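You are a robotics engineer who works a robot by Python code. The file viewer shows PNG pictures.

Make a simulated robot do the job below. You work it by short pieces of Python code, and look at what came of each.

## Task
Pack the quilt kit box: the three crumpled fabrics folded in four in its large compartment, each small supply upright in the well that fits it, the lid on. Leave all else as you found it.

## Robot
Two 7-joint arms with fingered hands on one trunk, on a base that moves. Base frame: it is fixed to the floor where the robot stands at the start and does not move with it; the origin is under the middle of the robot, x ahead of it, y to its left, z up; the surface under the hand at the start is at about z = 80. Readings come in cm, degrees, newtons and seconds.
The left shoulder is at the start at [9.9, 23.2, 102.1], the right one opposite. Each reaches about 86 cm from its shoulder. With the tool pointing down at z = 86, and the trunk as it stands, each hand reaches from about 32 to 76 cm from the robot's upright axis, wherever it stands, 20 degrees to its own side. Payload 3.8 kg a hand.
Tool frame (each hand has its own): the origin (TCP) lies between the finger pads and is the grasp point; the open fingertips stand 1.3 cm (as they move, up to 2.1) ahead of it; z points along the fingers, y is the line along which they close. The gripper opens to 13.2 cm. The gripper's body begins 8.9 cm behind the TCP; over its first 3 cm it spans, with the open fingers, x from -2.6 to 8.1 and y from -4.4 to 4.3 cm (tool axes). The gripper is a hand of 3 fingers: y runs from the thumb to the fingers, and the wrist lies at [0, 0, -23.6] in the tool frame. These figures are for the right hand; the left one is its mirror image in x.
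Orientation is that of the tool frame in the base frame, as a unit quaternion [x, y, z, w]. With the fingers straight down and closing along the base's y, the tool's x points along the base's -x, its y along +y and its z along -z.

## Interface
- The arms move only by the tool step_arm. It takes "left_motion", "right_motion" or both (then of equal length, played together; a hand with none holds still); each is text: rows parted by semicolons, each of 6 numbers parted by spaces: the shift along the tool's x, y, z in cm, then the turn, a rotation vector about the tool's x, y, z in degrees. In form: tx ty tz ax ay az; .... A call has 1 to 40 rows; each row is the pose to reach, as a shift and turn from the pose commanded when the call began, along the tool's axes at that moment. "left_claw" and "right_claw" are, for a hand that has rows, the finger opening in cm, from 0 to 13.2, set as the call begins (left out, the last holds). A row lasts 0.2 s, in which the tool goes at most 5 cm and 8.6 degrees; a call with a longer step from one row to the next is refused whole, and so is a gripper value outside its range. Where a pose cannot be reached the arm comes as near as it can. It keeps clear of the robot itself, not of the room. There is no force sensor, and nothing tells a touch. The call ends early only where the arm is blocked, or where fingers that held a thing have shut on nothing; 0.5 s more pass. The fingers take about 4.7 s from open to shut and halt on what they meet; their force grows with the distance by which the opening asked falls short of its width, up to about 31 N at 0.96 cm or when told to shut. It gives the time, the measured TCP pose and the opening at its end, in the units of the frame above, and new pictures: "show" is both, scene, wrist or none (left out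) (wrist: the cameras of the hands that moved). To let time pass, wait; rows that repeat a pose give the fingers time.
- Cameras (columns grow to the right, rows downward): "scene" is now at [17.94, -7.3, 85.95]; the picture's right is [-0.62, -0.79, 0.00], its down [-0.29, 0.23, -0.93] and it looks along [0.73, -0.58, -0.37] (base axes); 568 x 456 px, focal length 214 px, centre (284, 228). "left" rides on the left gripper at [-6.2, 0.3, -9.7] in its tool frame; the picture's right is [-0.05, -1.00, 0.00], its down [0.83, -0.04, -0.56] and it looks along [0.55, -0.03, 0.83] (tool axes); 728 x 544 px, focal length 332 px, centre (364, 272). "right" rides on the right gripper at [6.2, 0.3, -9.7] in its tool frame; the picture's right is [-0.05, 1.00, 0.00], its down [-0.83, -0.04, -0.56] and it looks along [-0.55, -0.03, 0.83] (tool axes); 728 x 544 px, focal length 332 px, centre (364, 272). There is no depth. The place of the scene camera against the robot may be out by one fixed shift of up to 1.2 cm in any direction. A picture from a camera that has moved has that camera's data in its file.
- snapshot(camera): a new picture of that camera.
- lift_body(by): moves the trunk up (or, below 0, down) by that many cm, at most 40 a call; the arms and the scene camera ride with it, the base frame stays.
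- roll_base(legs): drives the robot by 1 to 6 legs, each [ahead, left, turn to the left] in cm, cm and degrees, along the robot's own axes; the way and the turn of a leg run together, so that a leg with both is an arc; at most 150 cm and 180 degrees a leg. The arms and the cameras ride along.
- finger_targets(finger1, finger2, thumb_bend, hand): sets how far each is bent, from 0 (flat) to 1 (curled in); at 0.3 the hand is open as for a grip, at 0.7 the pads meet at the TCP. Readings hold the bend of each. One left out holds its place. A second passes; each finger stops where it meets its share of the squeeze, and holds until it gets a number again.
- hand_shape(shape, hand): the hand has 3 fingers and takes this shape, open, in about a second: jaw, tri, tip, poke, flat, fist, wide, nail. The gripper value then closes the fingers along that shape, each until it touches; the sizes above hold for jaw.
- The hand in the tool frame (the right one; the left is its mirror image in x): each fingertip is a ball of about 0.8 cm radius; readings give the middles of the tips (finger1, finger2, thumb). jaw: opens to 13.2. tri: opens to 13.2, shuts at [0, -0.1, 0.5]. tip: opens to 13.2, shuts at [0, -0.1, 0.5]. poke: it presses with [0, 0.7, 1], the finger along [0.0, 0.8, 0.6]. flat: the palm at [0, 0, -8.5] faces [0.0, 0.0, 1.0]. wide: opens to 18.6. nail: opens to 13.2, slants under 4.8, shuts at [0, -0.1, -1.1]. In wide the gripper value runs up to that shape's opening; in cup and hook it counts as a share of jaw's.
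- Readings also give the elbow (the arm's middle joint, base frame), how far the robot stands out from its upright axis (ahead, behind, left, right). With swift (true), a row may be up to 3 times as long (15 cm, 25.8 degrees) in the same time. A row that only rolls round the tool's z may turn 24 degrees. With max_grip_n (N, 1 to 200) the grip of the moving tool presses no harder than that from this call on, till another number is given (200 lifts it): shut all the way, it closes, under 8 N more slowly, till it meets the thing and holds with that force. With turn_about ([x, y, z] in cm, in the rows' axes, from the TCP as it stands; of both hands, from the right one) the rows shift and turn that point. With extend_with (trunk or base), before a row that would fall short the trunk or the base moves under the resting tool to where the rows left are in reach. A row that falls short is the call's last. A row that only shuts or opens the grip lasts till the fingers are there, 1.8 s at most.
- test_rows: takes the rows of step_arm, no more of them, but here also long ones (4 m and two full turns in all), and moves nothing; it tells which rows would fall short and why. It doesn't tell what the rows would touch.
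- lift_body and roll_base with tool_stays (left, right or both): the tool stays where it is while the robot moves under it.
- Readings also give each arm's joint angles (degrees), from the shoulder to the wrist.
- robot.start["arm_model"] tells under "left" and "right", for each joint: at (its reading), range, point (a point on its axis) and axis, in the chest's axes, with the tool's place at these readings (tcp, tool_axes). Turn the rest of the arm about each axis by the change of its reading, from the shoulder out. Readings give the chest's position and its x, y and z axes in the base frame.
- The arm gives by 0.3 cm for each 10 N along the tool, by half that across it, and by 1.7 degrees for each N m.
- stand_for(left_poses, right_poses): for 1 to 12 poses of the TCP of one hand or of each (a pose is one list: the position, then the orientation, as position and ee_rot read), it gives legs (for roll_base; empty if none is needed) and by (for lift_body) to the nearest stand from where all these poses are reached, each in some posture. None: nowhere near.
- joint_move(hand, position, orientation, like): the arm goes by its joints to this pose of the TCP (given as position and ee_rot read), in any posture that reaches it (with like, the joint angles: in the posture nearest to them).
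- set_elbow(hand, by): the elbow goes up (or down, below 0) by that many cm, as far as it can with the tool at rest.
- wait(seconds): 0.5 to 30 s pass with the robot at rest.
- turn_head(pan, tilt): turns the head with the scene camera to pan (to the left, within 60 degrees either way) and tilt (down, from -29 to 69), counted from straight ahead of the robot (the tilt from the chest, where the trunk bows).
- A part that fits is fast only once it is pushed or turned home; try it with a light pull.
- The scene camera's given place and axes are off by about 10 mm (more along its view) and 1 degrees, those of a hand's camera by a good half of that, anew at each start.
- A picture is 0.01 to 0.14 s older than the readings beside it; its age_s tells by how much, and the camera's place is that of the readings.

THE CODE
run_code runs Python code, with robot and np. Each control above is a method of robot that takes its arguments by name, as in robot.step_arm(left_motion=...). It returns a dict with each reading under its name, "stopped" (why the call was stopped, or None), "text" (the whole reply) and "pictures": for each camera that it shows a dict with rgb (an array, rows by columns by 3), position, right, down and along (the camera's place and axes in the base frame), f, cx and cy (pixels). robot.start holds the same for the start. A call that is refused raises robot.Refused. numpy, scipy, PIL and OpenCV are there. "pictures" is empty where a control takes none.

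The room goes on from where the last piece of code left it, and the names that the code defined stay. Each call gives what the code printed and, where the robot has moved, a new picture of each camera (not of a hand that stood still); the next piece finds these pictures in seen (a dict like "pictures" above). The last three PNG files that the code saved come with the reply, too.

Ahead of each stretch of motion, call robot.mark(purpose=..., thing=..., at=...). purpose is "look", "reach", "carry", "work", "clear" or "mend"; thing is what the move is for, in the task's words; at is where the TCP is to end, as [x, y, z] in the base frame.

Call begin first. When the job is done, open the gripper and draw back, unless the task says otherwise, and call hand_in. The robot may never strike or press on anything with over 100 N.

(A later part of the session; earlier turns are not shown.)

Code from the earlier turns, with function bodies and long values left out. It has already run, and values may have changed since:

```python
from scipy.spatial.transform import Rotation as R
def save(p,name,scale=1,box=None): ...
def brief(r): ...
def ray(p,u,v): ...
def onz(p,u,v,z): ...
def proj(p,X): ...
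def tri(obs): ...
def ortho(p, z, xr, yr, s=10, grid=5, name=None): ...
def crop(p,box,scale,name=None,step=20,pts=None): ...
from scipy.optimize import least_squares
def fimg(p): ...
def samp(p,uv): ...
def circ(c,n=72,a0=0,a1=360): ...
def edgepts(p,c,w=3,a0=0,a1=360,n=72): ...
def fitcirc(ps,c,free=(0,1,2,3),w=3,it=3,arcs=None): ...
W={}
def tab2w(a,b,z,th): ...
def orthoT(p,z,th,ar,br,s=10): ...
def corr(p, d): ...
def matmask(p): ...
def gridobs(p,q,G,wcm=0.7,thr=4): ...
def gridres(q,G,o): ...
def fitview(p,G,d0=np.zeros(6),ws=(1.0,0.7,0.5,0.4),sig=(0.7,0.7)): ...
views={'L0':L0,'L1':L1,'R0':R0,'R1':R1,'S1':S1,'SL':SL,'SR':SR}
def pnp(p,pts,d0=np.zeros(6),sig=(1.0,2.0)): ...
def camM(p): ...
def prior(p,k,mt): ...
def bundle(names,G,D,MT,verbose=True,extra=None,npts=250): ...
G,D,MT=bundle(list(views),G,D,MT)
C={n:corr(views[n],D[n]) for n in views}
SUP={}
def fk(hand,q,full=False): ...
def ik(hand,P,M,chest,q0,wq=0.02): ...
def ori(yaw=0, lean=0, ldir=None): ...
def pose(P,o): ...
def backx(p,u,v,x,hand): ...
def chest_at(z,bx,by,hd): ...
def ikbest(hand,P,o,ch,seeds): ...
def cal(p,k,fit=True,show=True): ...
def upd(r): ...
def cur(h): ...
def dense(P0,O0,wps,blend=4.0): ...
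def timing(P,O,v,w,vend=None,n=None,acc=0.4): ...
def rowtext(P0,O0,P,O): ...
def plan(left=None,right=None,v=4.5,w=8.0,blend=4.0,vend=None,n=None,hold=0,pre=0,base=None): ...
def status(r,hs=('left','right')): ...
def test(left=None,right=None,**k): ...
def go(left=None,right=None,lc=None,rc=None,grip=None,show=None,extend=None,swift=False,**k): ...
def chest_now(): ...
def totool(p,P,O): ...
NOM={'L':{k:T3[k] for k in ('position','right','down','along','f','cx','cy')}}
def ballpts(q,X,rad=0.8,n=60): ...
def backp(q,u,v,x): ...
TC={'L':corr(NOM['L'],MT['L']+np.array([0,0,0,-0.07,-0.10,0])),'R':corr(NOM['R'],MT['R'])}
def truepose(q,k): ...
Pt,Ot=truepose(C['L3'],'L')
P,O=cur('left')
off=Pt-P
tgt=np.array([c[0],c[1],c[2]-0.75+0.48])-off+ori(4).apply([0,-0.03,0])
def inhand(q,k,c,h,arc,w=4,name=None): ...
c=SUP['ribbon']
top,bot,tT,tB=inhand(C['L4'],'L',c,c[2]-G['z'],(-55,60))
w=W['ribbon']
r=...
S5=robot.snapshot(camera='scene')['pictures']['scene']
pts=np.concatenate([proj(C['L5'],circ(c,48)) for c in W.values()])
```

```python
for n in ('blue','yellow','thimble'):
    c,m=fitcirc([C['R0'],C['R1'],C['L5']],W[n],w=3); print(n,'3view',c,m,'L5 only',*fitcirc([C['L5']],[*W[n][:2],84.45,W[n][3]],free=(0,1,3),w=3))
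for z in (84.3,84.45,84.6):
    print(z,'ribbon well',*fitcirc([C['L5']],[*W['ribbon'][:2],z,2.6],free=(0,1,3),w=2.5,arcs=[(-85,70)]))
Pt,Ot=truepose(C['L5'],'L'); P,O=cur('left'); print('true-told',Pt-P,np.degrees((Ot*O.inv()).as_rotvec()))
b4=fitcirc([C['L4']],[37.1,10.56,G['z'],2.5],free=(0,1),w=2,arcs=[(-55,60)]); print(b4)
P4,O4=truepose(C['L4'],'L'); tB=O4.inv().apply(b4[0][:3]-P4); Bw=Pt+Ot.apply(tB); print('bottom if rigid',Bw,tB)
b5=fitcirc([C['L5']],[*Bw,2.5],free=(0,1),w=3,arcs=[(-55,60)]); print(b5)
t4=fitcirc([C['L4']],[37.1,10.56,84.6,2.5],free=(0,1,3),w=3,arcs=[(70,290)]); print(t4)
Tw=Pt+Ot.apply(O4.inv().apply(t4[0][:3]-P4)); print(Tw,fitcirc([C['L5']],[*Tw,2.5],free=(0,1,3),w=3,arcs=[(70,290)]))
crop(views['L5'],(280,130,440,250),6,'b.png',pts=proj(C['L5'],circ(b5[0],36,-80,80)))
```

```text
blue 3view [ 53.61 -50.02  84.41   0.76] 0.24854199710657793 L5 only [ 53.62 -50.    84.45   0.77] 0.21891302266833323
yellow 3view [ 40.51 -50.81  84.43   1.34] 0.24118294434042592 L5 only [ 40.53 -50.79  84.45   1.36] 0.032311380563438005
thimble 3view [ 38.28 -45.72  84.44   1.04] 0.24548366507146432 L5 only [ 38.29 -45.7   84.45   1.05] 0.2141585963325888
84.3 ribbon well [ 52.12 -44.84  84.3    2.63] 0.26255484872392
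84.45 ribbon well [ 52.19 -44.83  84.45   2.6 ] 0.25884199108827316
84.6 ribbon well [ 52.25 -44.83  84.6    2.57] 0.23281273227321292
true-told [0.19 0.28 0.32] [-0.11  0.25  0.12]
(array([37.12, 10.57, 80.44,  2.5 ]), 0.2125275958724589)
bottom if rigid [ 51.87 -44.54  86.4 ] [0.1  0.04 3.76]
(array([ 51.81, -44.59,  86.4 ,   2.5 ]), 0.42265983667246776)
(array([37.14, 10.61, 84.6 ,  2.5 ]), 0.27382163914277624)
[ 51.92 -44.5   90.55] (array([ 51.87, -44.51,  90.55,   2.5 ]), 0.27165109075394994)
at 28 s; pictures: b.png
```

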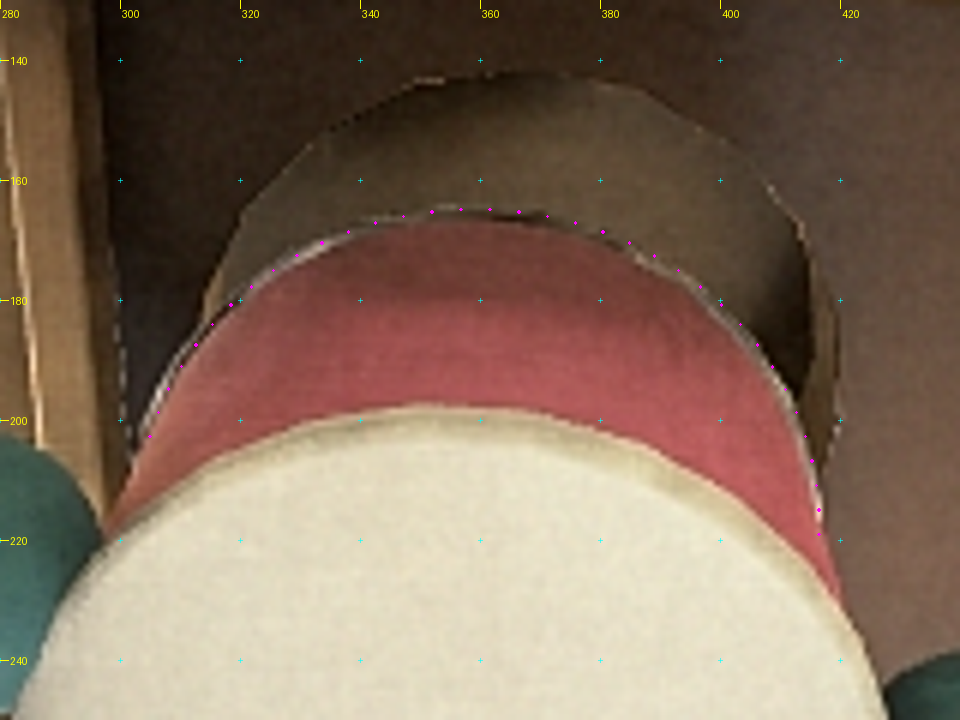

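```python
W['ribbon']=np.array([52.18,-44.84,84.44,2.6]); W['blue']=np.array([53.62,-50.01,84.44,0.76]); W['yellow']=np.array([40.52,-50.8,84.44,1.35]); W['thimble']=np.array([38.28,-45.71,84.44,1.05])
W['spool'][2]=W['pins'][2]=84.44
P,O=cur('left'); tgt=P+np.array([0.36,-0.25,-1.7])
r=go(left=[(tgt,O)],v=1.5,show='wrist')
def wellcal(p,k,names,arcs=None,d0=None):
    # camera pose from mat grid + visible well rims
    d0=prior(p,k,MT) if d0 is None else d0
    d,o,m=fitview(p,G,d0,ws=(0.9,0.6,0.4),sig=(0.25,0.3))
    for it in range(3):
        q=corr(p,d); E={n:edgepts(q,W[n],3 if it==0 else 2,*(arcs.get(n,(0,360)) if arcs else (0,360)))[0] for n in names}
        def res(v):
            q=corr(p,v); out=[(v[:3]-d0[:3])/0.25,(v[3:]-d0[3:])/0.4]
            if len(o)>10: out.append(gridres(q,G,o)*0.5)
            for n,e in E.items():
                dd=q['along']+np.outer((e[:,0]-q['cx'])/q['f'],q['right'])+np.outer((e[:,1]-q['cy'])/q['f'],q['down'])
                X=q['position']+dd*((W[n][2]-q['position'][2])/dd[:,2])[:,None]
                out.append((np.hypot(X[:,0]-W[n][0],X[:,1]-W[n][1])-W[n][3])*q['f']/np.linalg.norm(W[n][:3]-q['position']))
            return np.concatenate(out)
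        d=least_squares(res,d,loss='soft_l1',f_scale=0.3).x
    q=corr(p,d); q['_d']=d; print('wellcal dev',d-d0,len(o)); return q
views['L6']=r['pictures']['left']; C['L6']=wellcal(views['L6'],'L',['blue','yellow','thimble'])
Pt,Ot=truepose(C['L6'],'L'); Bw=Pt+Ot.apply(tB); b=fitcirc([C['L6']],[*Bw,2.5],free=(0,1),w=3,arcs=[(-55,60)]); print(Bw,b,W['ribbon'])
crop(views['L6'],(280,130,440,250),6,'b.png',pts=np.concatenate([proj(C['L6'],circ(b[0],36,-80,80)),proj(C['L6'],circ(W['ribbon'],36,-80,80))]))
crop(seen['scene'] if False else robot.snapshot(camera='scene')['pictures']['scene'],(300,170,460,300),6,'c.png')
```

```text
t 29.2 stopped: None base [2.78, -32.16, -0.1] chest [7.13, -31.92, 107.0]
  left [52.17, -45.15, 88.21] [-0.035, 0.999, 0.002, 0.0] open 4.21 q [123.8, 17.4, -75.6, 68.4, -84.7, 91.4, -8.2] elb [43.01, -16.82, 111.01]
    left rows 3 err [ 0.01 -0.03  0.07] deg 0.16
wellcal dev [-0.23  0.12 -0.06 -0.37 -0.17 -0.39] 115
[ 52.24 -44.8   84.77] (array([ 52.19, -44.79,  84.77,   2.5 ]), 0.2337855643551494) [ 52.18 -44.84  84.44   2.6 ]
at 29 s; pictures: scene, left, b.png, c.png
```

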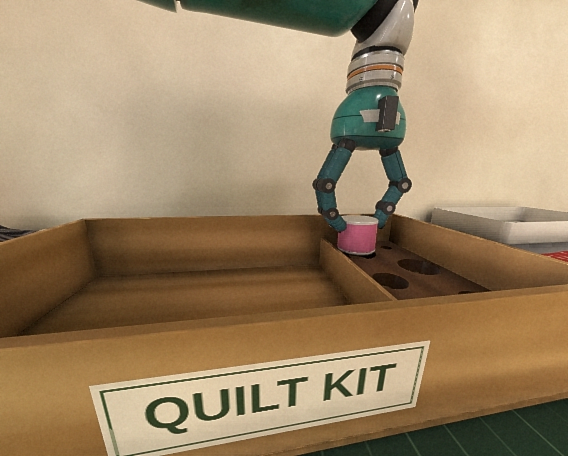

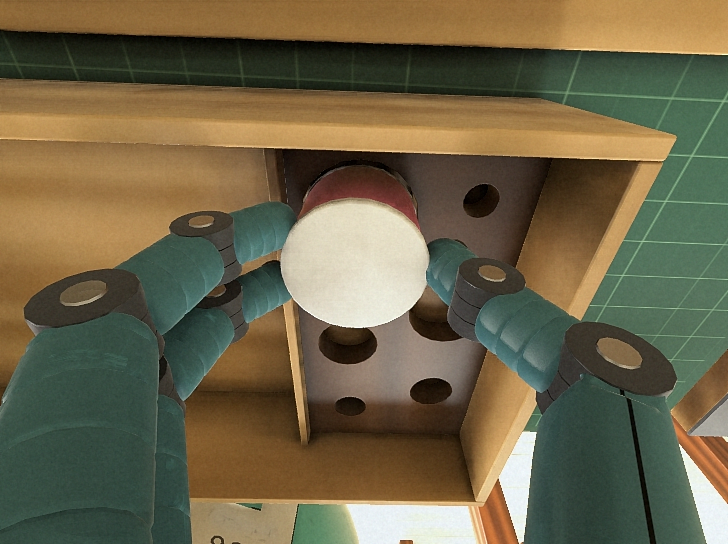

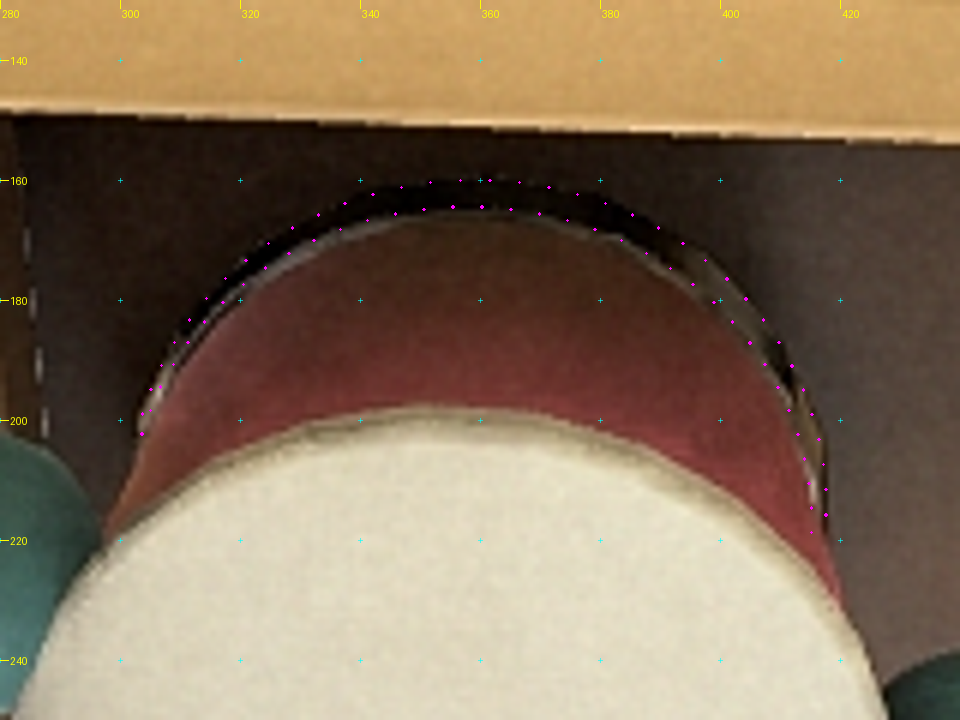

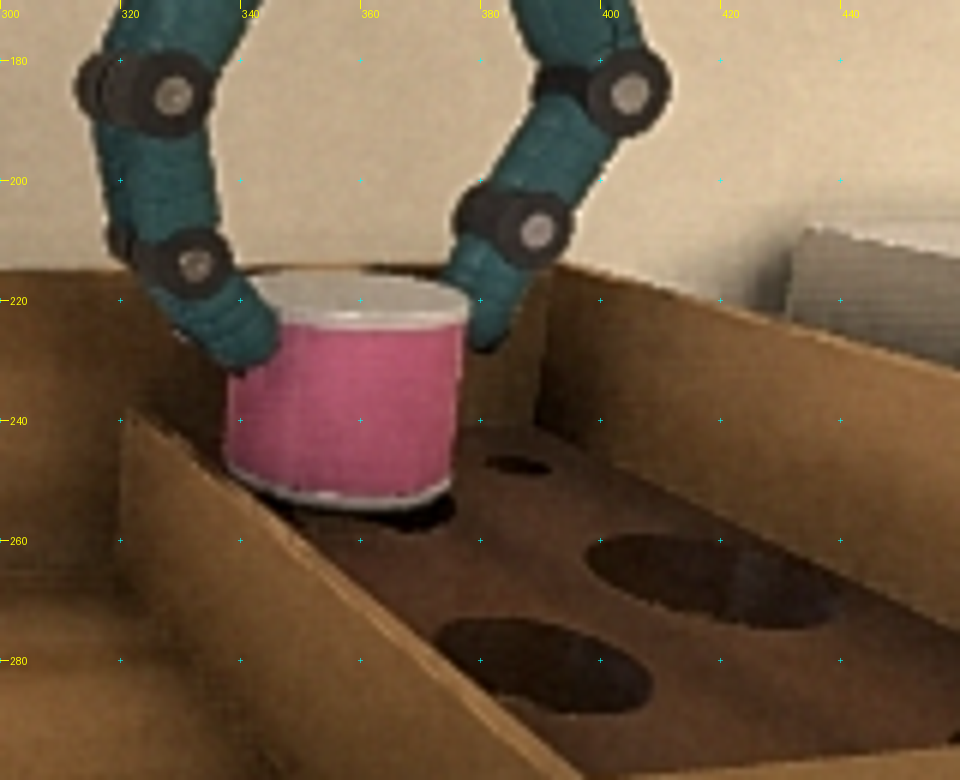

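```python
P,O=cur('left'); r=go(left=[(P+np.array([0,-0.04,-2.05]),O)],v=0.7,show='wrist')
views['L7']=r['pictures']['left']; print(r['left_fingertips'])
crop(views['L7'],(260,110,520,420),3,'a.png')
```

```text
t 30.7 stopped: None base [2.78, -32.16, -0.1] chest [7.11, -31.92, 107.0]
  left [52.14, -45.16, 86.23] [-0.034, 0.999, 0.002, 0.0] open 4.21 q [122.1, 17.0, -76.7, 68.8, -85.9, 89.7, -8.0] elb [43.1, -16.8, 109.89]
    left rows 5 err [-0.03  0.03  0.07] deg 0.11
[[-1.24, 2.92, 0.54], [1.24, 2.98, 0.5], [0.04, -2.86, 0.4]]
at 31 s; pictures: scene, left, a.png
```

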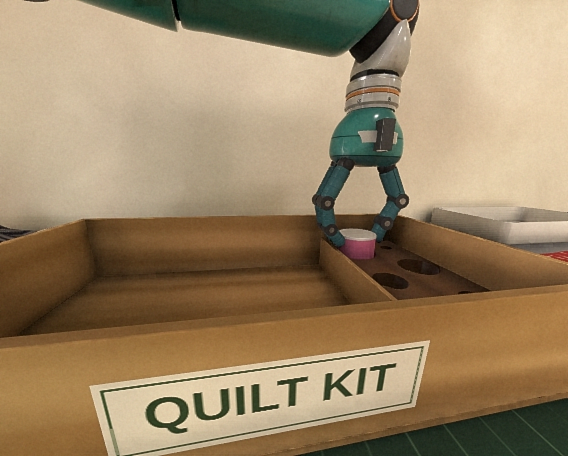

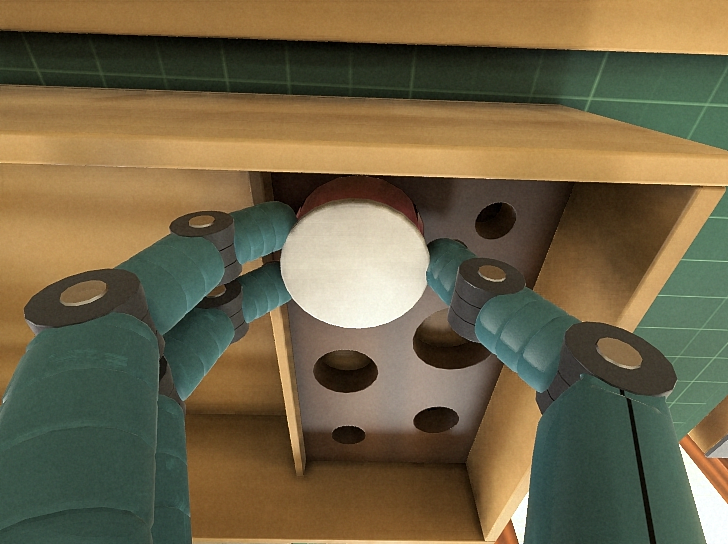

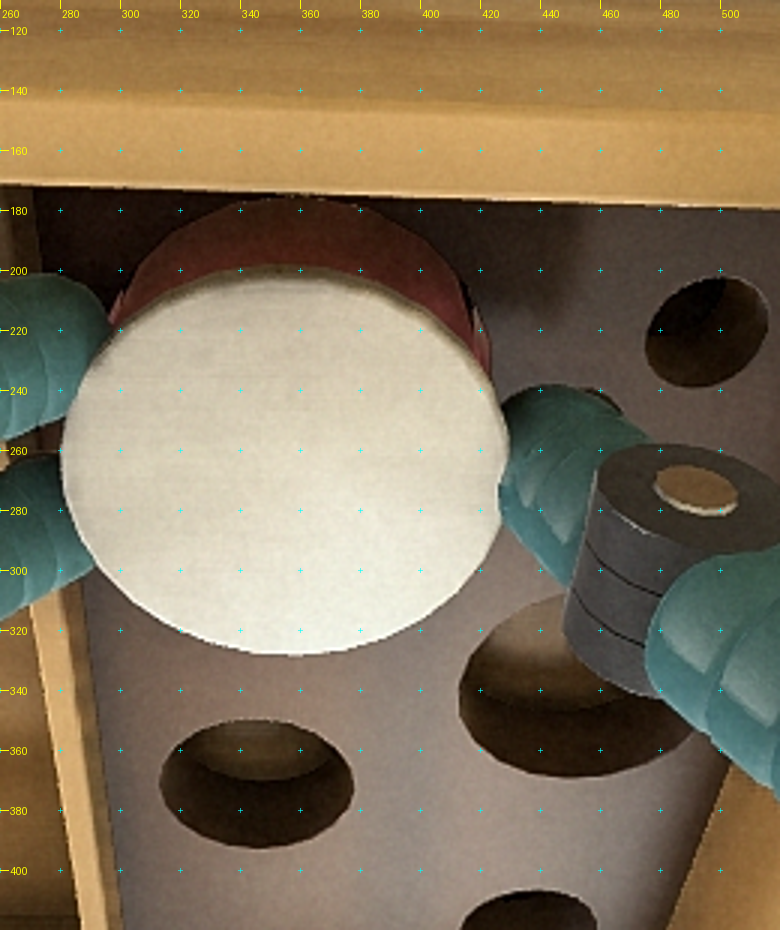

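```python
robot.mark(purpose='clear',thing='the ribbon roll',at=[50,-43,95])
P,O=cur('left')
r=go(left=[(P+[0,0,7],O),([50.5,-42,95],None)],lc=5.6,pre=2,show='wrist')
views['L8']=r['pictures']['left']; C['L8']=wellcal(views['L8'],'L',['blue','yellow','thimble'])
pts=np.concatenate([proj(C['L8'],circ(c,48)) for c in W.values()])
crop(views['L8'],(300,100,560,380),3.6,'a.png',pts=pts)
qt=TC['L']
for nm,px in [('13.2',[(87,228),(27,305),(609,278),(645,360)]),('7.06',[(160,222),(40,302),(537,276),(655,367)]),('4.25',[(203,222),(82,293),(492,273),(619,352)])]:
    print(nm,backp(qt,*px[0],-2.15),backp(qt,*px[1],-2.3),backp(qt,*px[2],-.95),backp(qt,*px[3],-1.1))
```

```text
t 33.1 stopped: None base [2.78, -32.16, -0.1] chest [7.13, -31.91, 107.0]
  left [50.45, -41.95, 94.99] [-0.035, 0.999, 0.001, 0.001] open 5.58 q [127.8, 25.0, -71.5, 77.4, -80.1, 96.8, -4.5] elb [43.21, -13.3, 114.59]
    left rows 6 err [-0.05  0.05 -0.01] deg 0.2
wellcal dev [-0.11  0.12 -0.   -0.28 -0.21 -0.33] 195
13.2 [-2.15  6.79 -2.24] [-2.3   5.59 -5.37] [-0.95 -7.26 -1.76] [-1.1  -5.88 -5.04]
7.06 [-2.15  5.26 -1.74] [-2.3   5.44 -5.28] [-0.95 -5.12 -1.8 ] [-1.1  -5.96 -5.21]
4.25 [-2.15  4.19 -1.64] [-2.3   4.94 -4.99] [-0.95 -3.83 -1.73] [-1.1  -5.47 -4.84]
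at 33 s; pictures: scene, left, a.png
```

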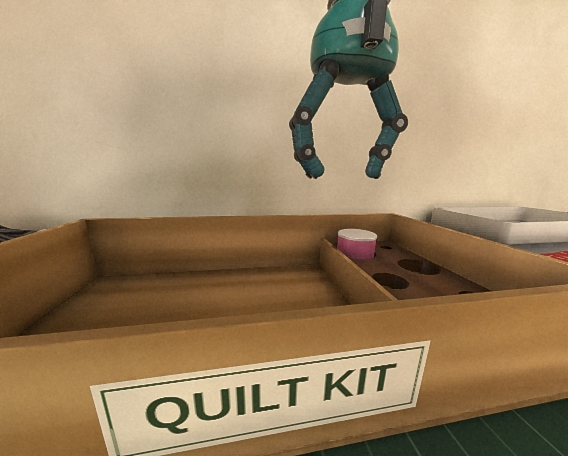

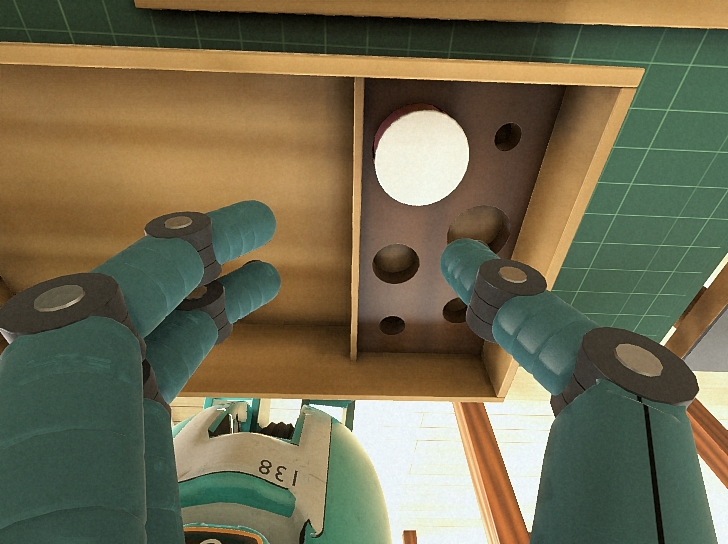

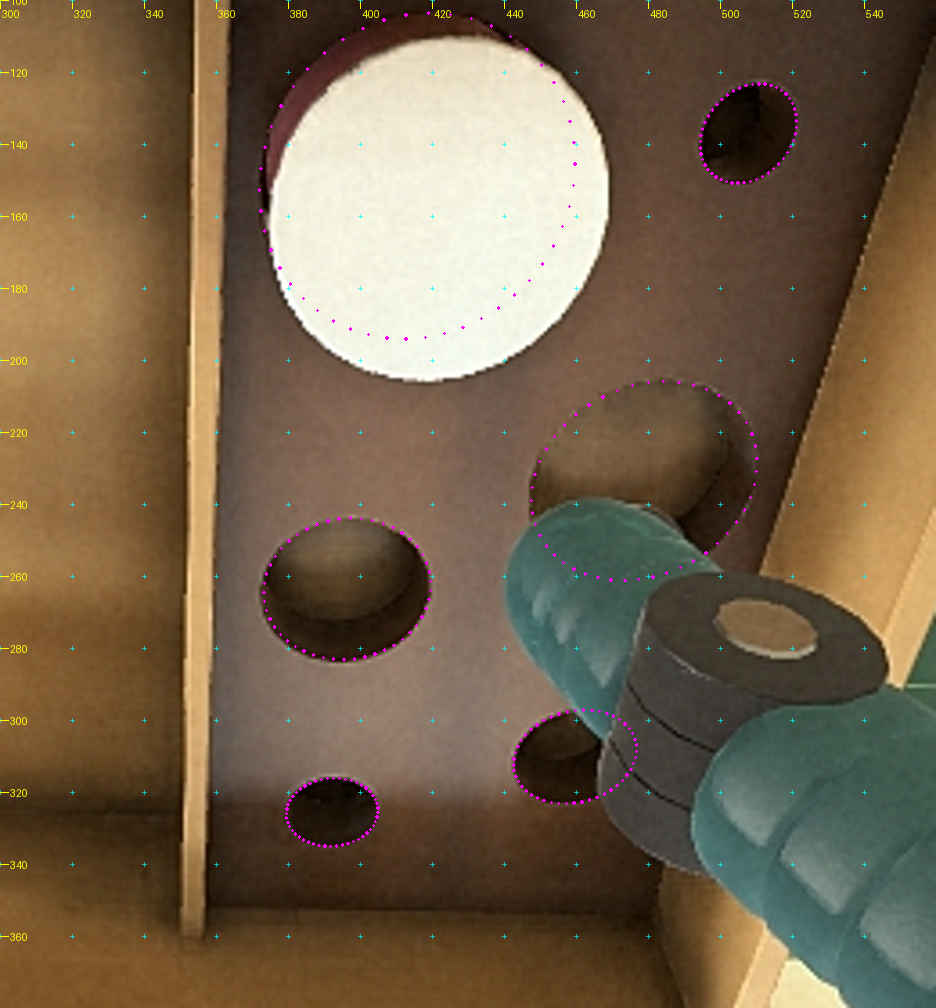

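```python
C['L7']=wellcal(views['L7'],'L',['blue','spool'])
c,m=fitcirc([C['L8'],C['L7']],W['spool'],free=(0,1,3),w=2); W['spool']=c; print('spool',c,m)
c,m=fitcirc([C['L8'],C['L7']],W['pins'],free=(0,1,3),w=2,arcs=[(-110,90),(40,200)]); W['pins']=c; print('pins',c,m)
for z in (82,82.4,82.8):
    print('floor',*fitcirc([C['L8'],C['L7']],[*W['spool'][:2],z,W['spool'][3]],free=(2,),w=3,arcs=[(130,230)]*2))
for z in (86,86.5): print('ribbon top',*fitcirc([C['L8']],[*W['ribbon'][:2],z,2.5],free=(0,1,2),w=4))
def toT(X):
    c,s=np.cos(G['th']),np.sin(G['th']); X=np.asarray(X); return np.stack([c*X[...,0]+s*X[...,1],-s*X[...,0]+c*X[...,1],X[...,2]],-1)
for n,obs in [('far right outer top',[('L5',649,112),('L6',676,135),('L8',644,68),('R1',273,321)]),('near right inner top',[('L5',473,471),('L6',475,502),('L8',495,396)])]:
    X,e=tri([(C[a],u,v) for a,u,v in obs]); print(n,X,e)
crop(views['L8'],(330,40,670,420),2.8,'a.png')
```

```text
wellcal dev [-0.19  0.22 -0.06 -0.37 -0.21 -0.33] 63
spool [ 44.24 -45.03  84.44   1.7 ] 0.30357070195488456
pins [ 47.27 -50.22  84.44   2.13] 0.24208098242468395
floor [ 44.24 -45.03  81.96   1.7 ] 1.1779910887026692
floor [ 44.24 -45.03  82.31   1.7 ] 0.9705914946085901
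floor [ 44.24 -45.03  82.86   1.7 ] 0.3050536765023082
ribbon top [ 52.27 -44.83  86.85   2.5 ] 0.02866358243345766
ribbon top [ 52.27 -44.83  86.85   2.5 ] 0.1923842737749467
far right outer top [ 57.54 -53.11  88.38] [array([ 0.3, -0.4]), array([-1.6, -0.9]), array([0.2, 1.1]), array([-0.1,  0.1])]
near right inner top [ 36.02 -53.83  88.88] [array([-0.2,  0.1]), array([-1. , -0.7]), array([1. , 0.3])]
at 33 s; pictures: a.png
```

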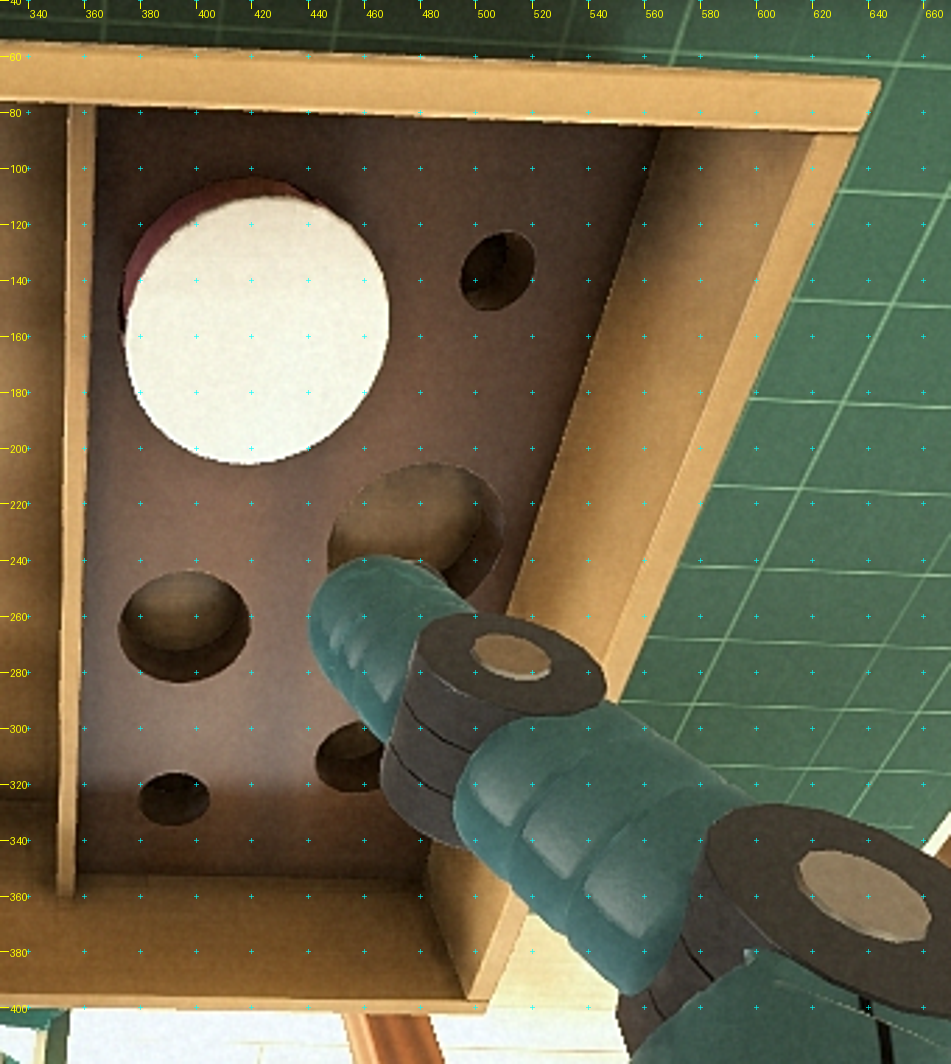

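```python
ZR=88.7
for nm,q,u,v in [('far right inner',C['L8'],620.5,86.5),('far right outer',C['L8'],644,68),('far inner mid',C['L8'],340,76.3),('near right inner',C['L8'],497,397),('near inner mid',C['L8'],340,394.5),('near left outer',C['L1'],441,222.5),('far left outer',C['L2'],486,0.5)]:
    X=onz(q,u,v,ZR); print(nm,X,toT(X))
print({n:toT(c[:3]) for n,c in W.items()})
print('divider',toT(onz(C['L8'],353.5,78,84.95)),toT(onz(C['L8'],364,78,84.95)),toT(onz(C['L8'],350,360,84.95)),toT(onz(C['L8'],356.5,360,84.95)))
def fingerpts(yt):
    # spheres (x,y,z,r) along the fingers for tip at lateral yt
    y2=np.interp(yt,[0.8,2.9,4.35,7.45],[2.6,4.15,5.25,7.0]); z2=np.interp(yt,[0.8,2.9,4.35,7.45],[-1.3,-1.65,-1.8,-2.1])
    y1=np.interp(yt,[0.8,2.9,4.35,7.45],[4.4,5.25,5.7,5.8]); z1=np.interp(yt,[0.8,2.9,4.35,7.45],[-4.3,-4.9,-5.2,-5.2])
    ch=np.array([[yt,0.45,0.8],[y2,z2,1.0],[y1,z1,1.2],[3.4,-9,1.2]])
    s=np.concatenate([ch[i]+(ch[i+1]-ch[i])*np.linspace(0,1,6)[:,None] for i in range(3)])
    return np.concatenate([np.c_[np.full(len(s),x),sg*s[:,0],s[:,1],s[:,2]] for x,sg in ((1.2,1),(-1.2,1),(0,-1))])
def boxclear(P,O,yt,BX):
    s=fingerpts(yt); X=toT(P+O.apply(s[:,:3]))
    dl=np.minimum.reduce([X[:,0]-BX['a0'],BX['a1']-X[:,0],X[:,1]-BX['b0'],BX['b1']-X[:,1]])
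    dz=np.maximum(X[:,2]-ZR,0); d=np.where(dl>0,np.hypot(dl,dz),np.where(dl>-0.9,X[:,2]-ZR,np.hypot(dl+0.9,dz)))
    return (d-s[:,3]).min()
```

```text
far right inner [ 56.81 -52.24  88.7 ] [ 53.   -56.11  88.7 ]
far right outer [ 57.56 -52.85  88.7 ] [ 53.7  -56.77  88.7 ]
far inner mid [ 55.8 -40.3  88.7] [ 52.83 -44.12  88.7 ]
near right inner [ 35.72 -54.08  88.7 ] [ 31.82 -56.46  88.7 ]
near inner mid [ 34.61 -41.91  88.7 ] [ 31.58 -44.24  88.7 ]
near left outer [ 31.71 -11.69  88.7 ] [ 30.81 -13.89  88.7 ]
far left outer [53.53 -8.91 88.7 ] [ 52.78 -12.65  88.7 ]
{'thimble': array([ 34.97, -48.29,  84.44]), 'yellow': array([ 36.85, -53.52,  84.44]), 'spool': array([ 40.97, -48.03,  84.44]), 'pins': array([ 43.62, -53.43,  84.44]), 'ribbon': array([ 48.9 , -48.4 ,  84.44]), 'blue': array([ 49.97, -53.66,  84.44])}
divider [ 52.58 -44.6   84.95] [ 52.61 -45.15  84.95] [ 31.28 -44.89  84.95] [ 31.3  -45.46  84.95]
at 33 s; pictures: none, as the robot has not moved
```

```python
BXs={'blue':dict(a0=31.8,a1=52.97,b0=-56.16,b1=-14),'yellow':dict(a0=31.77,a1=53,b0=-56.38,b1=-14),'pins':dict(a0=31.77,a1=53,b0=-56.27,b1=-14),'thimble':dict(a0=31.66,a1=53,b0=-56.4,b1=-14),'spool':dict(a0=31.66,a1=53,b0=-56.3,b1=-14)}
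for n,yt,seat in [('spool',2.1,87.2),('yellow',1.7,87.25),('pins',2.5,86.7),('blue',1.0,87.1),('thimble',1.3,85.3)]:
    out=[]
    for y in range(-86,200,15):
        zs=[z for z in np.arange(84.5,91,0.1) if boxclear(np.array([*W[n][:2],z]),ori(y),yt+0.4,BXs[n])>0.15]
        out.append(f'{y}:{zs[0]:.1f}')
    print(n,'seat TCP',seat,' '.join(out))
```

```text
spool seat TCP 87.2 -86:84.5 -71:84.5 -56:84.5 -41:84.5 -26:84.5 -11:84.5 4:84.5 19:84.5 34:84.5 49:84.5 64:84.5 79:84.5 94:84.5 109:84.5 124:84.5 139:84.5 154:84.5 169:84.5 184:84.5 199:84.5
yellow seat TCP 87.25 -86:86.7 -71:86.5 -56:87.6 -41:88.8 -26:89.4 -11:89.7 4:89.8 19:89.7 34:89.4 49:88.8 64:87.6 79:87.1 94:86.7 109:88.6 124:89.8 139:90.0 154:90.0 169:90.0 184:89.8 199:90.0
pins seat TCP 86.7 -86:84.5 -71:84.5 -56:88.3 -41:89.7 -26:90.1 -11:90.1 4:90.2 19:90.1 34:90.1 49:89.7 64:88.3 79:84.5 94:84.5 109:89.4 124:90.1 139:90.2 154:90.2 169:90.2 184:90.2 199:90.2
blue seat TCP 87.1 -86:89.0 -71:89.2 -56:89.3 -41:89.2 -26:89.2 -11:89.4 4:89.4 19:89.4 34:89.2 49:88.8 64:88.6 79:88.9 94:89.0 109:89.3 124:89.8 139:89.9 154:89.9 169:89.7 184:89.4 199:89.7
thimble seat TCP 85.3 -86:88.9 -71:88.8 -56:88.5 -41:87.9 -26:85.8 -11:84.5 4:84.5 19:86.5 34:88.5 49:89.1 64:89.2 79:89.1 94:88.9 109:89.1 124:89.2 139:89.1 154:88.6 169:86.5 184:84.5 199:84.5
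at 33 s; pictures: none, as the robot has not moved
```

```python
c=SUP['spool']; offP=np.array([0.22,-0.1,0.19])
hov=np.array([c[0],c[1],c[2]+2.3])-offP
robot.mark(purpose='reach',thing='the thread spool',at=[c[0],c[1],c[2]-0.4])
r=go(left=[([49.3,-5,95],None),([hov[0],hov[1],93],None),(hov,ori(4))],lc=5.0,show='wrist',blend=5)
views['L9']=r['pictures']['left']; C['L9']=cal(views['L9'],'L'); D['L9']=C['L9']['_d']
c,m=fitcirc([C['L9'],C['L2'],C['L1']],c,w=3); print(c,m)
Pt,Ot=truepose(C['L9'],'L'); P,O=cur('left'); off=Pt-P; print('off',off)
crop(views['L9'],(220,100,520,330),3.6,'a.png',pts=proj(C['L9'],circ(c)))
```

```text
t 37.1 stopped: None base [2.78, -32.16, -0.1] chest [7.15, -31.92, 106.94]
  left [49.27, 23.83, 87.19] [-0.034, 0.999, 0.001, -0.002] open 5.03 q [86.6, 105.8, -67.6, 85.4, -74.7, 82.0, -83.6] elb [19.72, 22.2, 114.31]
    left rows 18 err [ 0.08 -0.06 -0.04] deg 0.28
cal L dev [ 0.07  0.16  0.07  0.07 -0.04 -0.25] n 907 res 0.36
[49.41 23.84 85.05  1.62] 0.1919396752854277
off [ 0.12 -0.16  0.22]
at 37 s; pictures: scene, left, a.png
```

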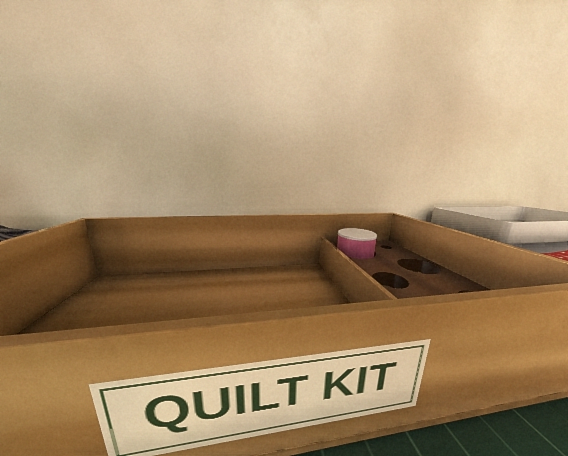

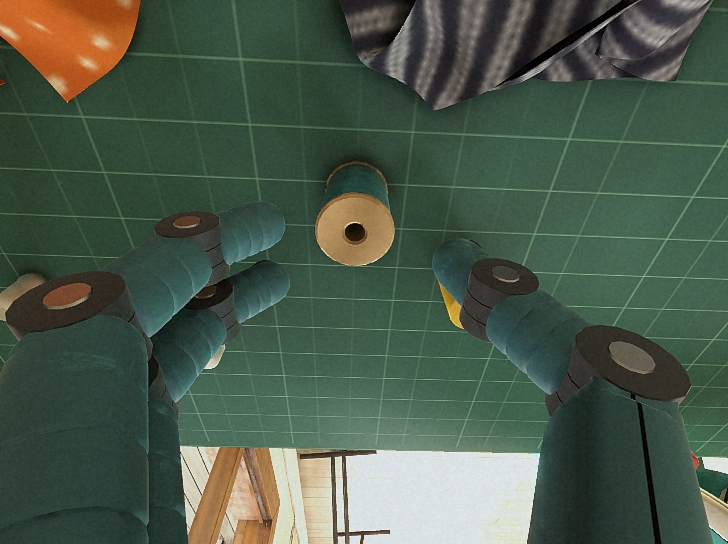

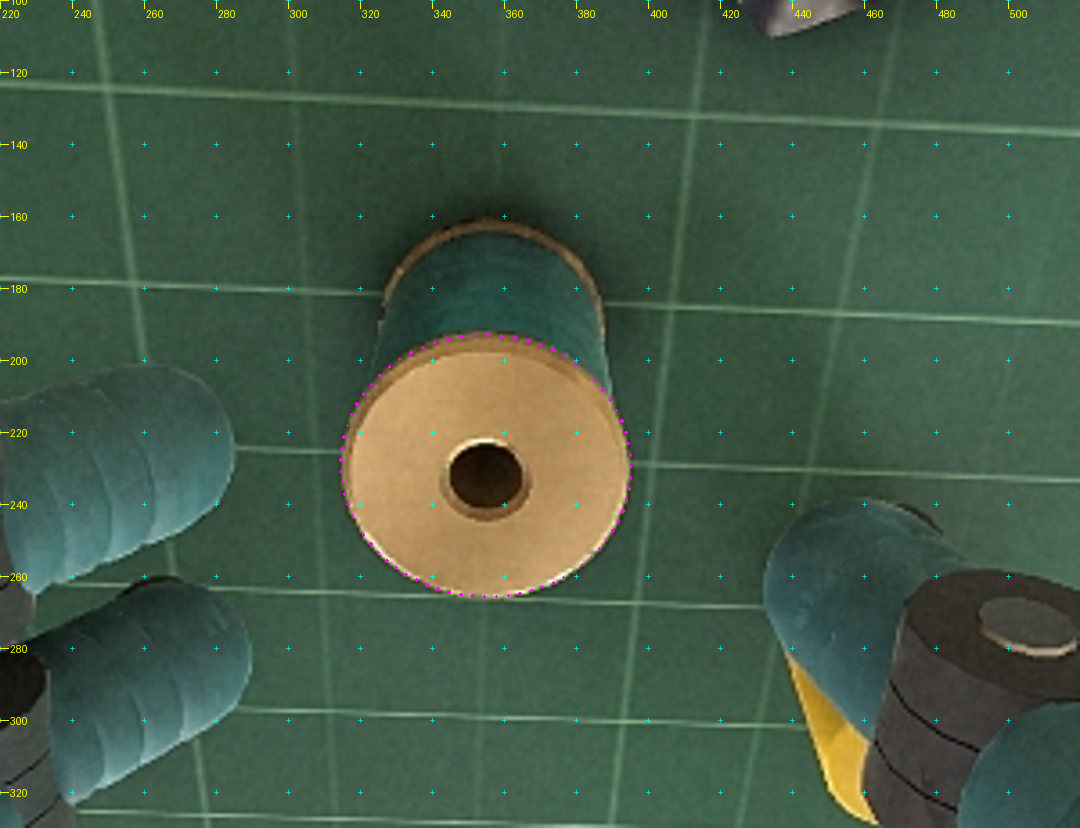

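```python
def grab(h,tgt,O,pre_open,force=8):
    go(**{h:[(tgt,O)],('lc' if h=='left' else 'rc'):pre_open},v=2.5)
    r=upd(robot.step_arm(**{h+'_motion':'0 0 0 0 0 0',h+'_claw':0},max_grip_n=force,show='wrist')); status(r,[h]); print(r[h+'_fingertips']); return r
SUP['spool']=np.array([49.41,23.84,85.15,1.6]); c=SUP['spool']
tgt=np.array([c[0],c[1],c[2]-0.9+0.48])-off-ori(4).apply([0,0.16,0])
r=grab('left',tgt,ori(4),4.3)
views['L10']=r['pictures']['left']; C['L10']=cal(views['L10'],'L'); D['L10']=C['L10']['_d']
t,m=fitcirc([C['L10']],c,free=(0,1,3),w=4,arcs=[(70,290)]); b,m2=fitcirc([C['L10']],[t[0],t[1],G['z'],1.6],free=(0,1),w=3,arcs=[(-55,60)]); print(t,m,b,m2)
Pt,Ot=truepose(C['L10'],'L'); tB=Ot.inv().apply(b[:3]-Pt); tT=Ot.inv().apply(t[:3]-Pt); print(tT,tB)
crop(views['L10'],(270,140,450,320),5,'a.png',pts=np.concatenate([proj(C['L10'],circ(t)),proj(C['L10'],circ(b,36,-80,80))]))
```

```text
t 38.2 stopped: None base [2.78, -32.16, -0.1] chest [7.15, -31.93, 106.94]
  left [49.33, 23.82, 84.51] [-0.034, 0.999, 0.0, 0.003] open 4.41 q [83.8, 105.1, -68.8, 86.0, -74.7, 77.3, -83.4] elb [19.81, 22.32, 113.81]
    left rows 3 err [ 0.02 -0.02  0.  ] deg 0.36
t 39.7 stopped: None base [2.78, -32.16, -0.1] chest [7.15, -31.92, 106.94]
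  left [49.32, 23.84, 84.52] [-0.035, 0.999, 0.0, 0.004] open 2.5 q [83.8, 105.1, -68.9, 86.0, -74.7, 77.3, -83.4] elb [19.81, 22.32, 113.81]
[[-1.17, 1.85, 0.53], [1.24, 1.95, 0.48], [-0.01, -2.18, 0.43]]
cal L dev [ 0.11  0.16  0.02  0.04 -0.02 -0.23] n 717 res 0.43
[49.33 23.74 85.15  1.54] 0.21914827633171344 [49.31 23.72 80.44  1.6 ] 0.2277886773535625
[ 0.1   0.06 -0.38] [0.16 0.05 4.32]
at 40 s; pictures: scene, left, a.png
```

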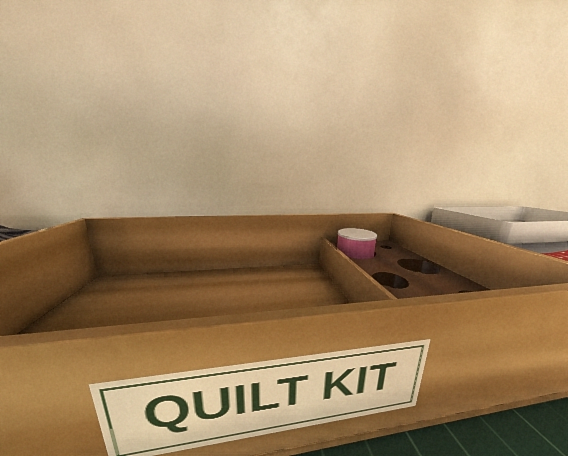

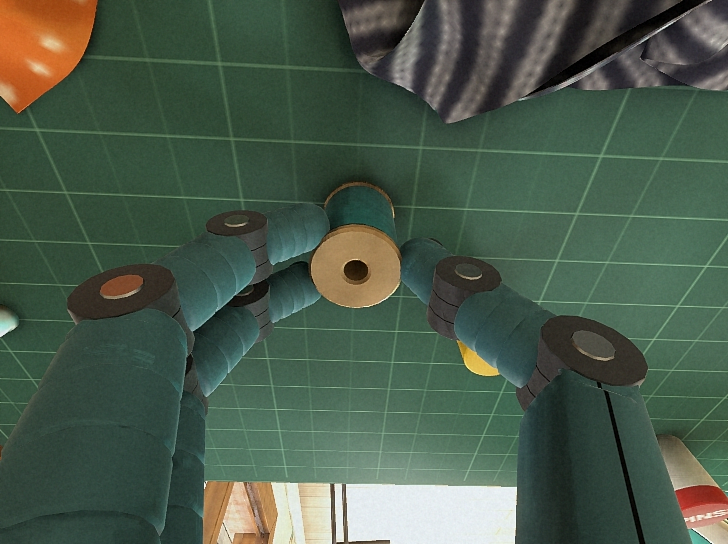

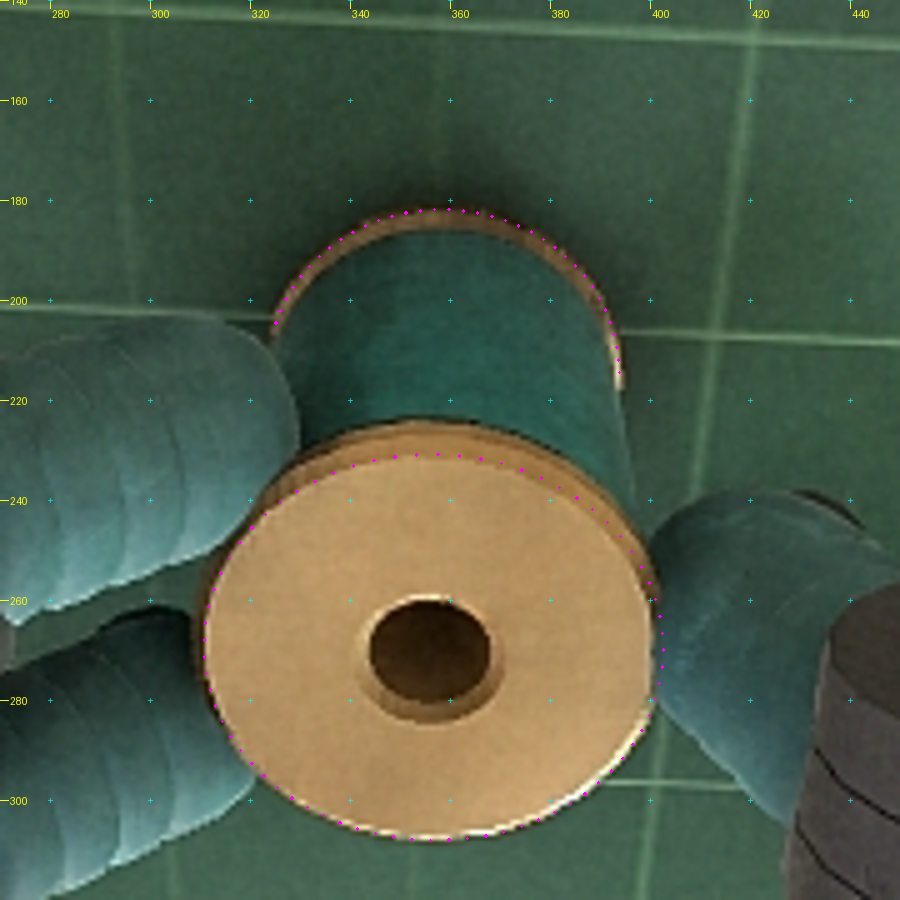

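```python
offW=np.array([0.19,0.28,0.32]); w=W['spool']; O=ori(4)
hv=np.array([w[0],w[1],w[2]+0.5])-O.apply(tB)-offW
P,_=cur('left')
robot.mark(purpose='carry',thing='the thread spool',at=list(hv-[0,0,2.1]))
r=go(left=[([P[0],P[1],95.5],O),([hv[0],hv[1],95.5],None),(hv,None)],show='wrist',vend=0.25)
views['L11']=r['pictures']['left']; C['L11']=wellcal(views['L11'],'L',['blue'])
def held(q,k,tB,rad,w,arc,name='a.png',box=(290,140,430,260),sc=7):
    Pt,Ot=truepose(q,k); Bw=Pt+Ot.apply(tB); b,m=fitcirc([q],[*Bw,rad],free=(0,1),w=2.5,arcs=[arc]); 
    ww,m2=fitcirc([q],w,free=(0,1),w=2,arcs=[arc])
    print('rigid',Bw,'fit',b,round(m,2),'well',w,'wellfit',ww,round(m2,2),'off',Pt-cur('left' if k=='L' else 'right')[0])
    crop(q,box,sc,name,pts=np.concatenate([proj(q,circ(b,24,arc[0]-30,arc[1]+30)),proj(q,circ(w,48))])); return Bw,b,ww
Bw,b,ww=held(C['L11'],'L',tB,1.6,w,(-55,60))
```

```text
t 44.6 stopped: None base [2.78, -32.16, -0.1] chest [7.15, -31.93, 106.96]
  left [44.3, -45.38, 89.01] [-0.035, 0.999, -0.001, 0.0] open 2.46 q [122.2, 19.3, -71.3, 86.4, -86.0, 93.7, 7.9] elb [43.4, -15.5, 110.5]
    left rows 22 err [ 0.08 -0.04  0.07] deg 0.12
wellcal dev [-0.03  0.32 -0.1  -0.36 -0.22 -0.25] 111
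rigid [ 44.36 -45.11  84.83] fit [ 44.4  -45.14  84.83   1.6 ] 0.23 well [ 44.24 -45.03  84.44   1.7 ] wellfit [ 44.2  -45.08  84.44   1.7 ] 0.21 off [0.23 0.25 0.15]
at 45 s; pictures: scene, left, a.png
```

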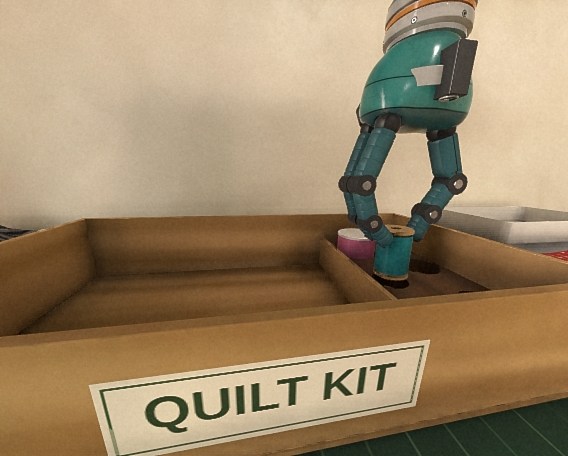

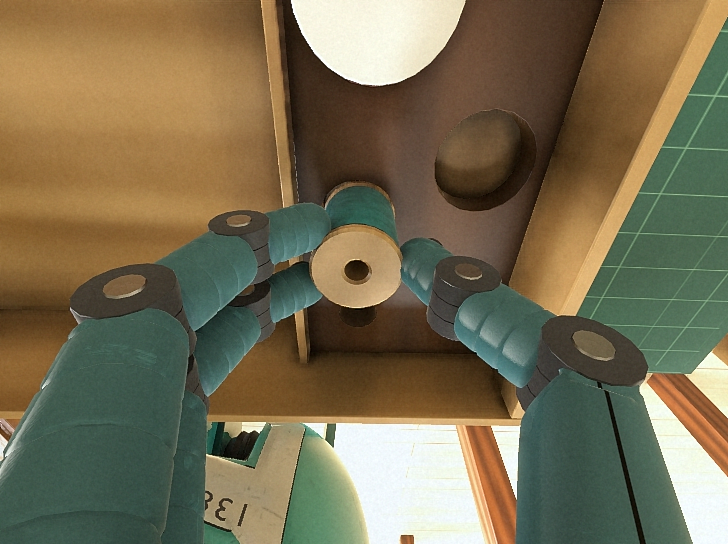

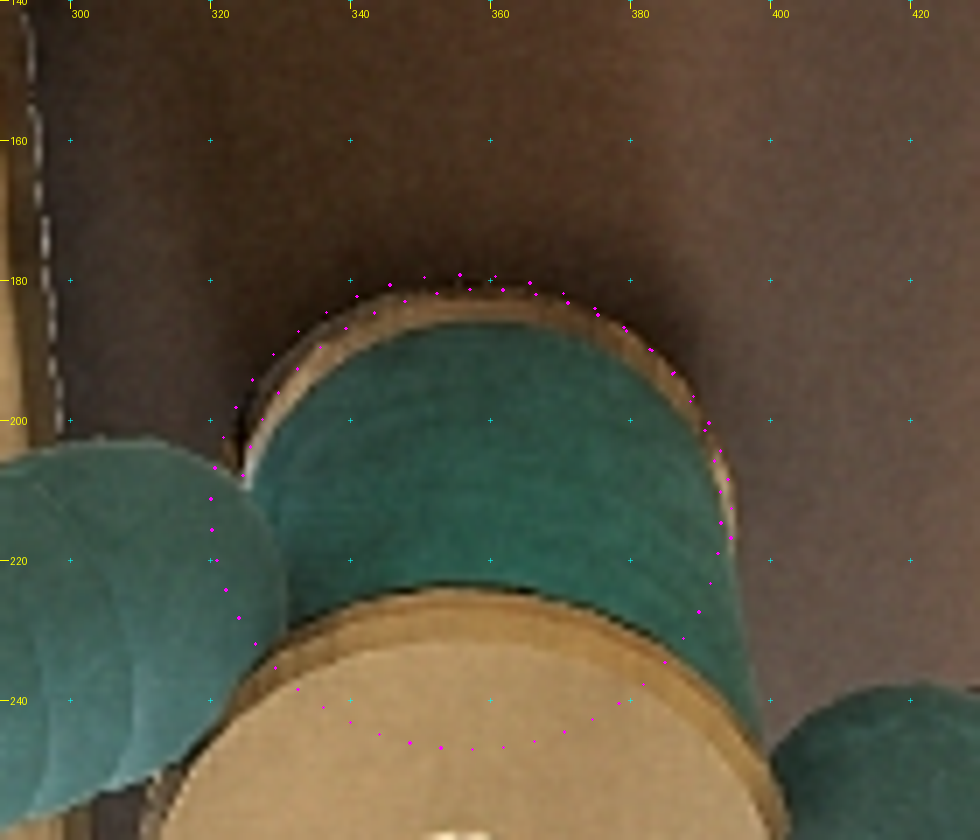

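```python
C['L11']=wellcal(views['L11'],'L',['pins'])
Bw,b,ww=held(C['L11'],'L',tB,1.6,w,(-55,60))
d=w[:2]-(b[:2]+Bw[:2])/2; dz=82.85-Bw[2]; print(d,dz)
P,O=cur('left')
if np.abs(d).max()<0.3:
    r=go(left=[(P+[d[0],d[1],-0.1],O),(P+[d[0],d[1],dz],None)],v=0.6,blend=0.05,show='wrist')
    views['L12']=r['pictures']['left']; crop(views['L12'],(270,140,450,320),5,'b.png')
```

```text
wellcal dev [-0.15  0.34  0.13 -0.37 -0.35 -0.24] 111
rigid [ 44.44 -45.11  84.77] fit [ 44.47 -45.14  84.77   1.6 ] 0.24 well [ 44.24 -45.03  84.44   1.7 ] wellfit [ 44.3  -45.07  84.44   1.7 ] 0.22 off [0.31 0.26 0.08]
[-0.21  0.1 ] -1.9174206654449506
t 46.1 stopped: None base [2.78, -32.16, -0.1] chest [7.14, -31.93, 106.96]
  left [44.08, -45.22, 87.13] [-0.035, 0.999, -0.001, 0.0] open 2.46 q [120.5, 19.2, -72.6, 87.7, -87.5, 92.2, 8.5] elb [43.49, -15.3, 109.4]
    left rows 6 err [-0.01  0.06  0.04] deg 0.0
at 46 s; pictures: scene, left, a.png, b.png
```

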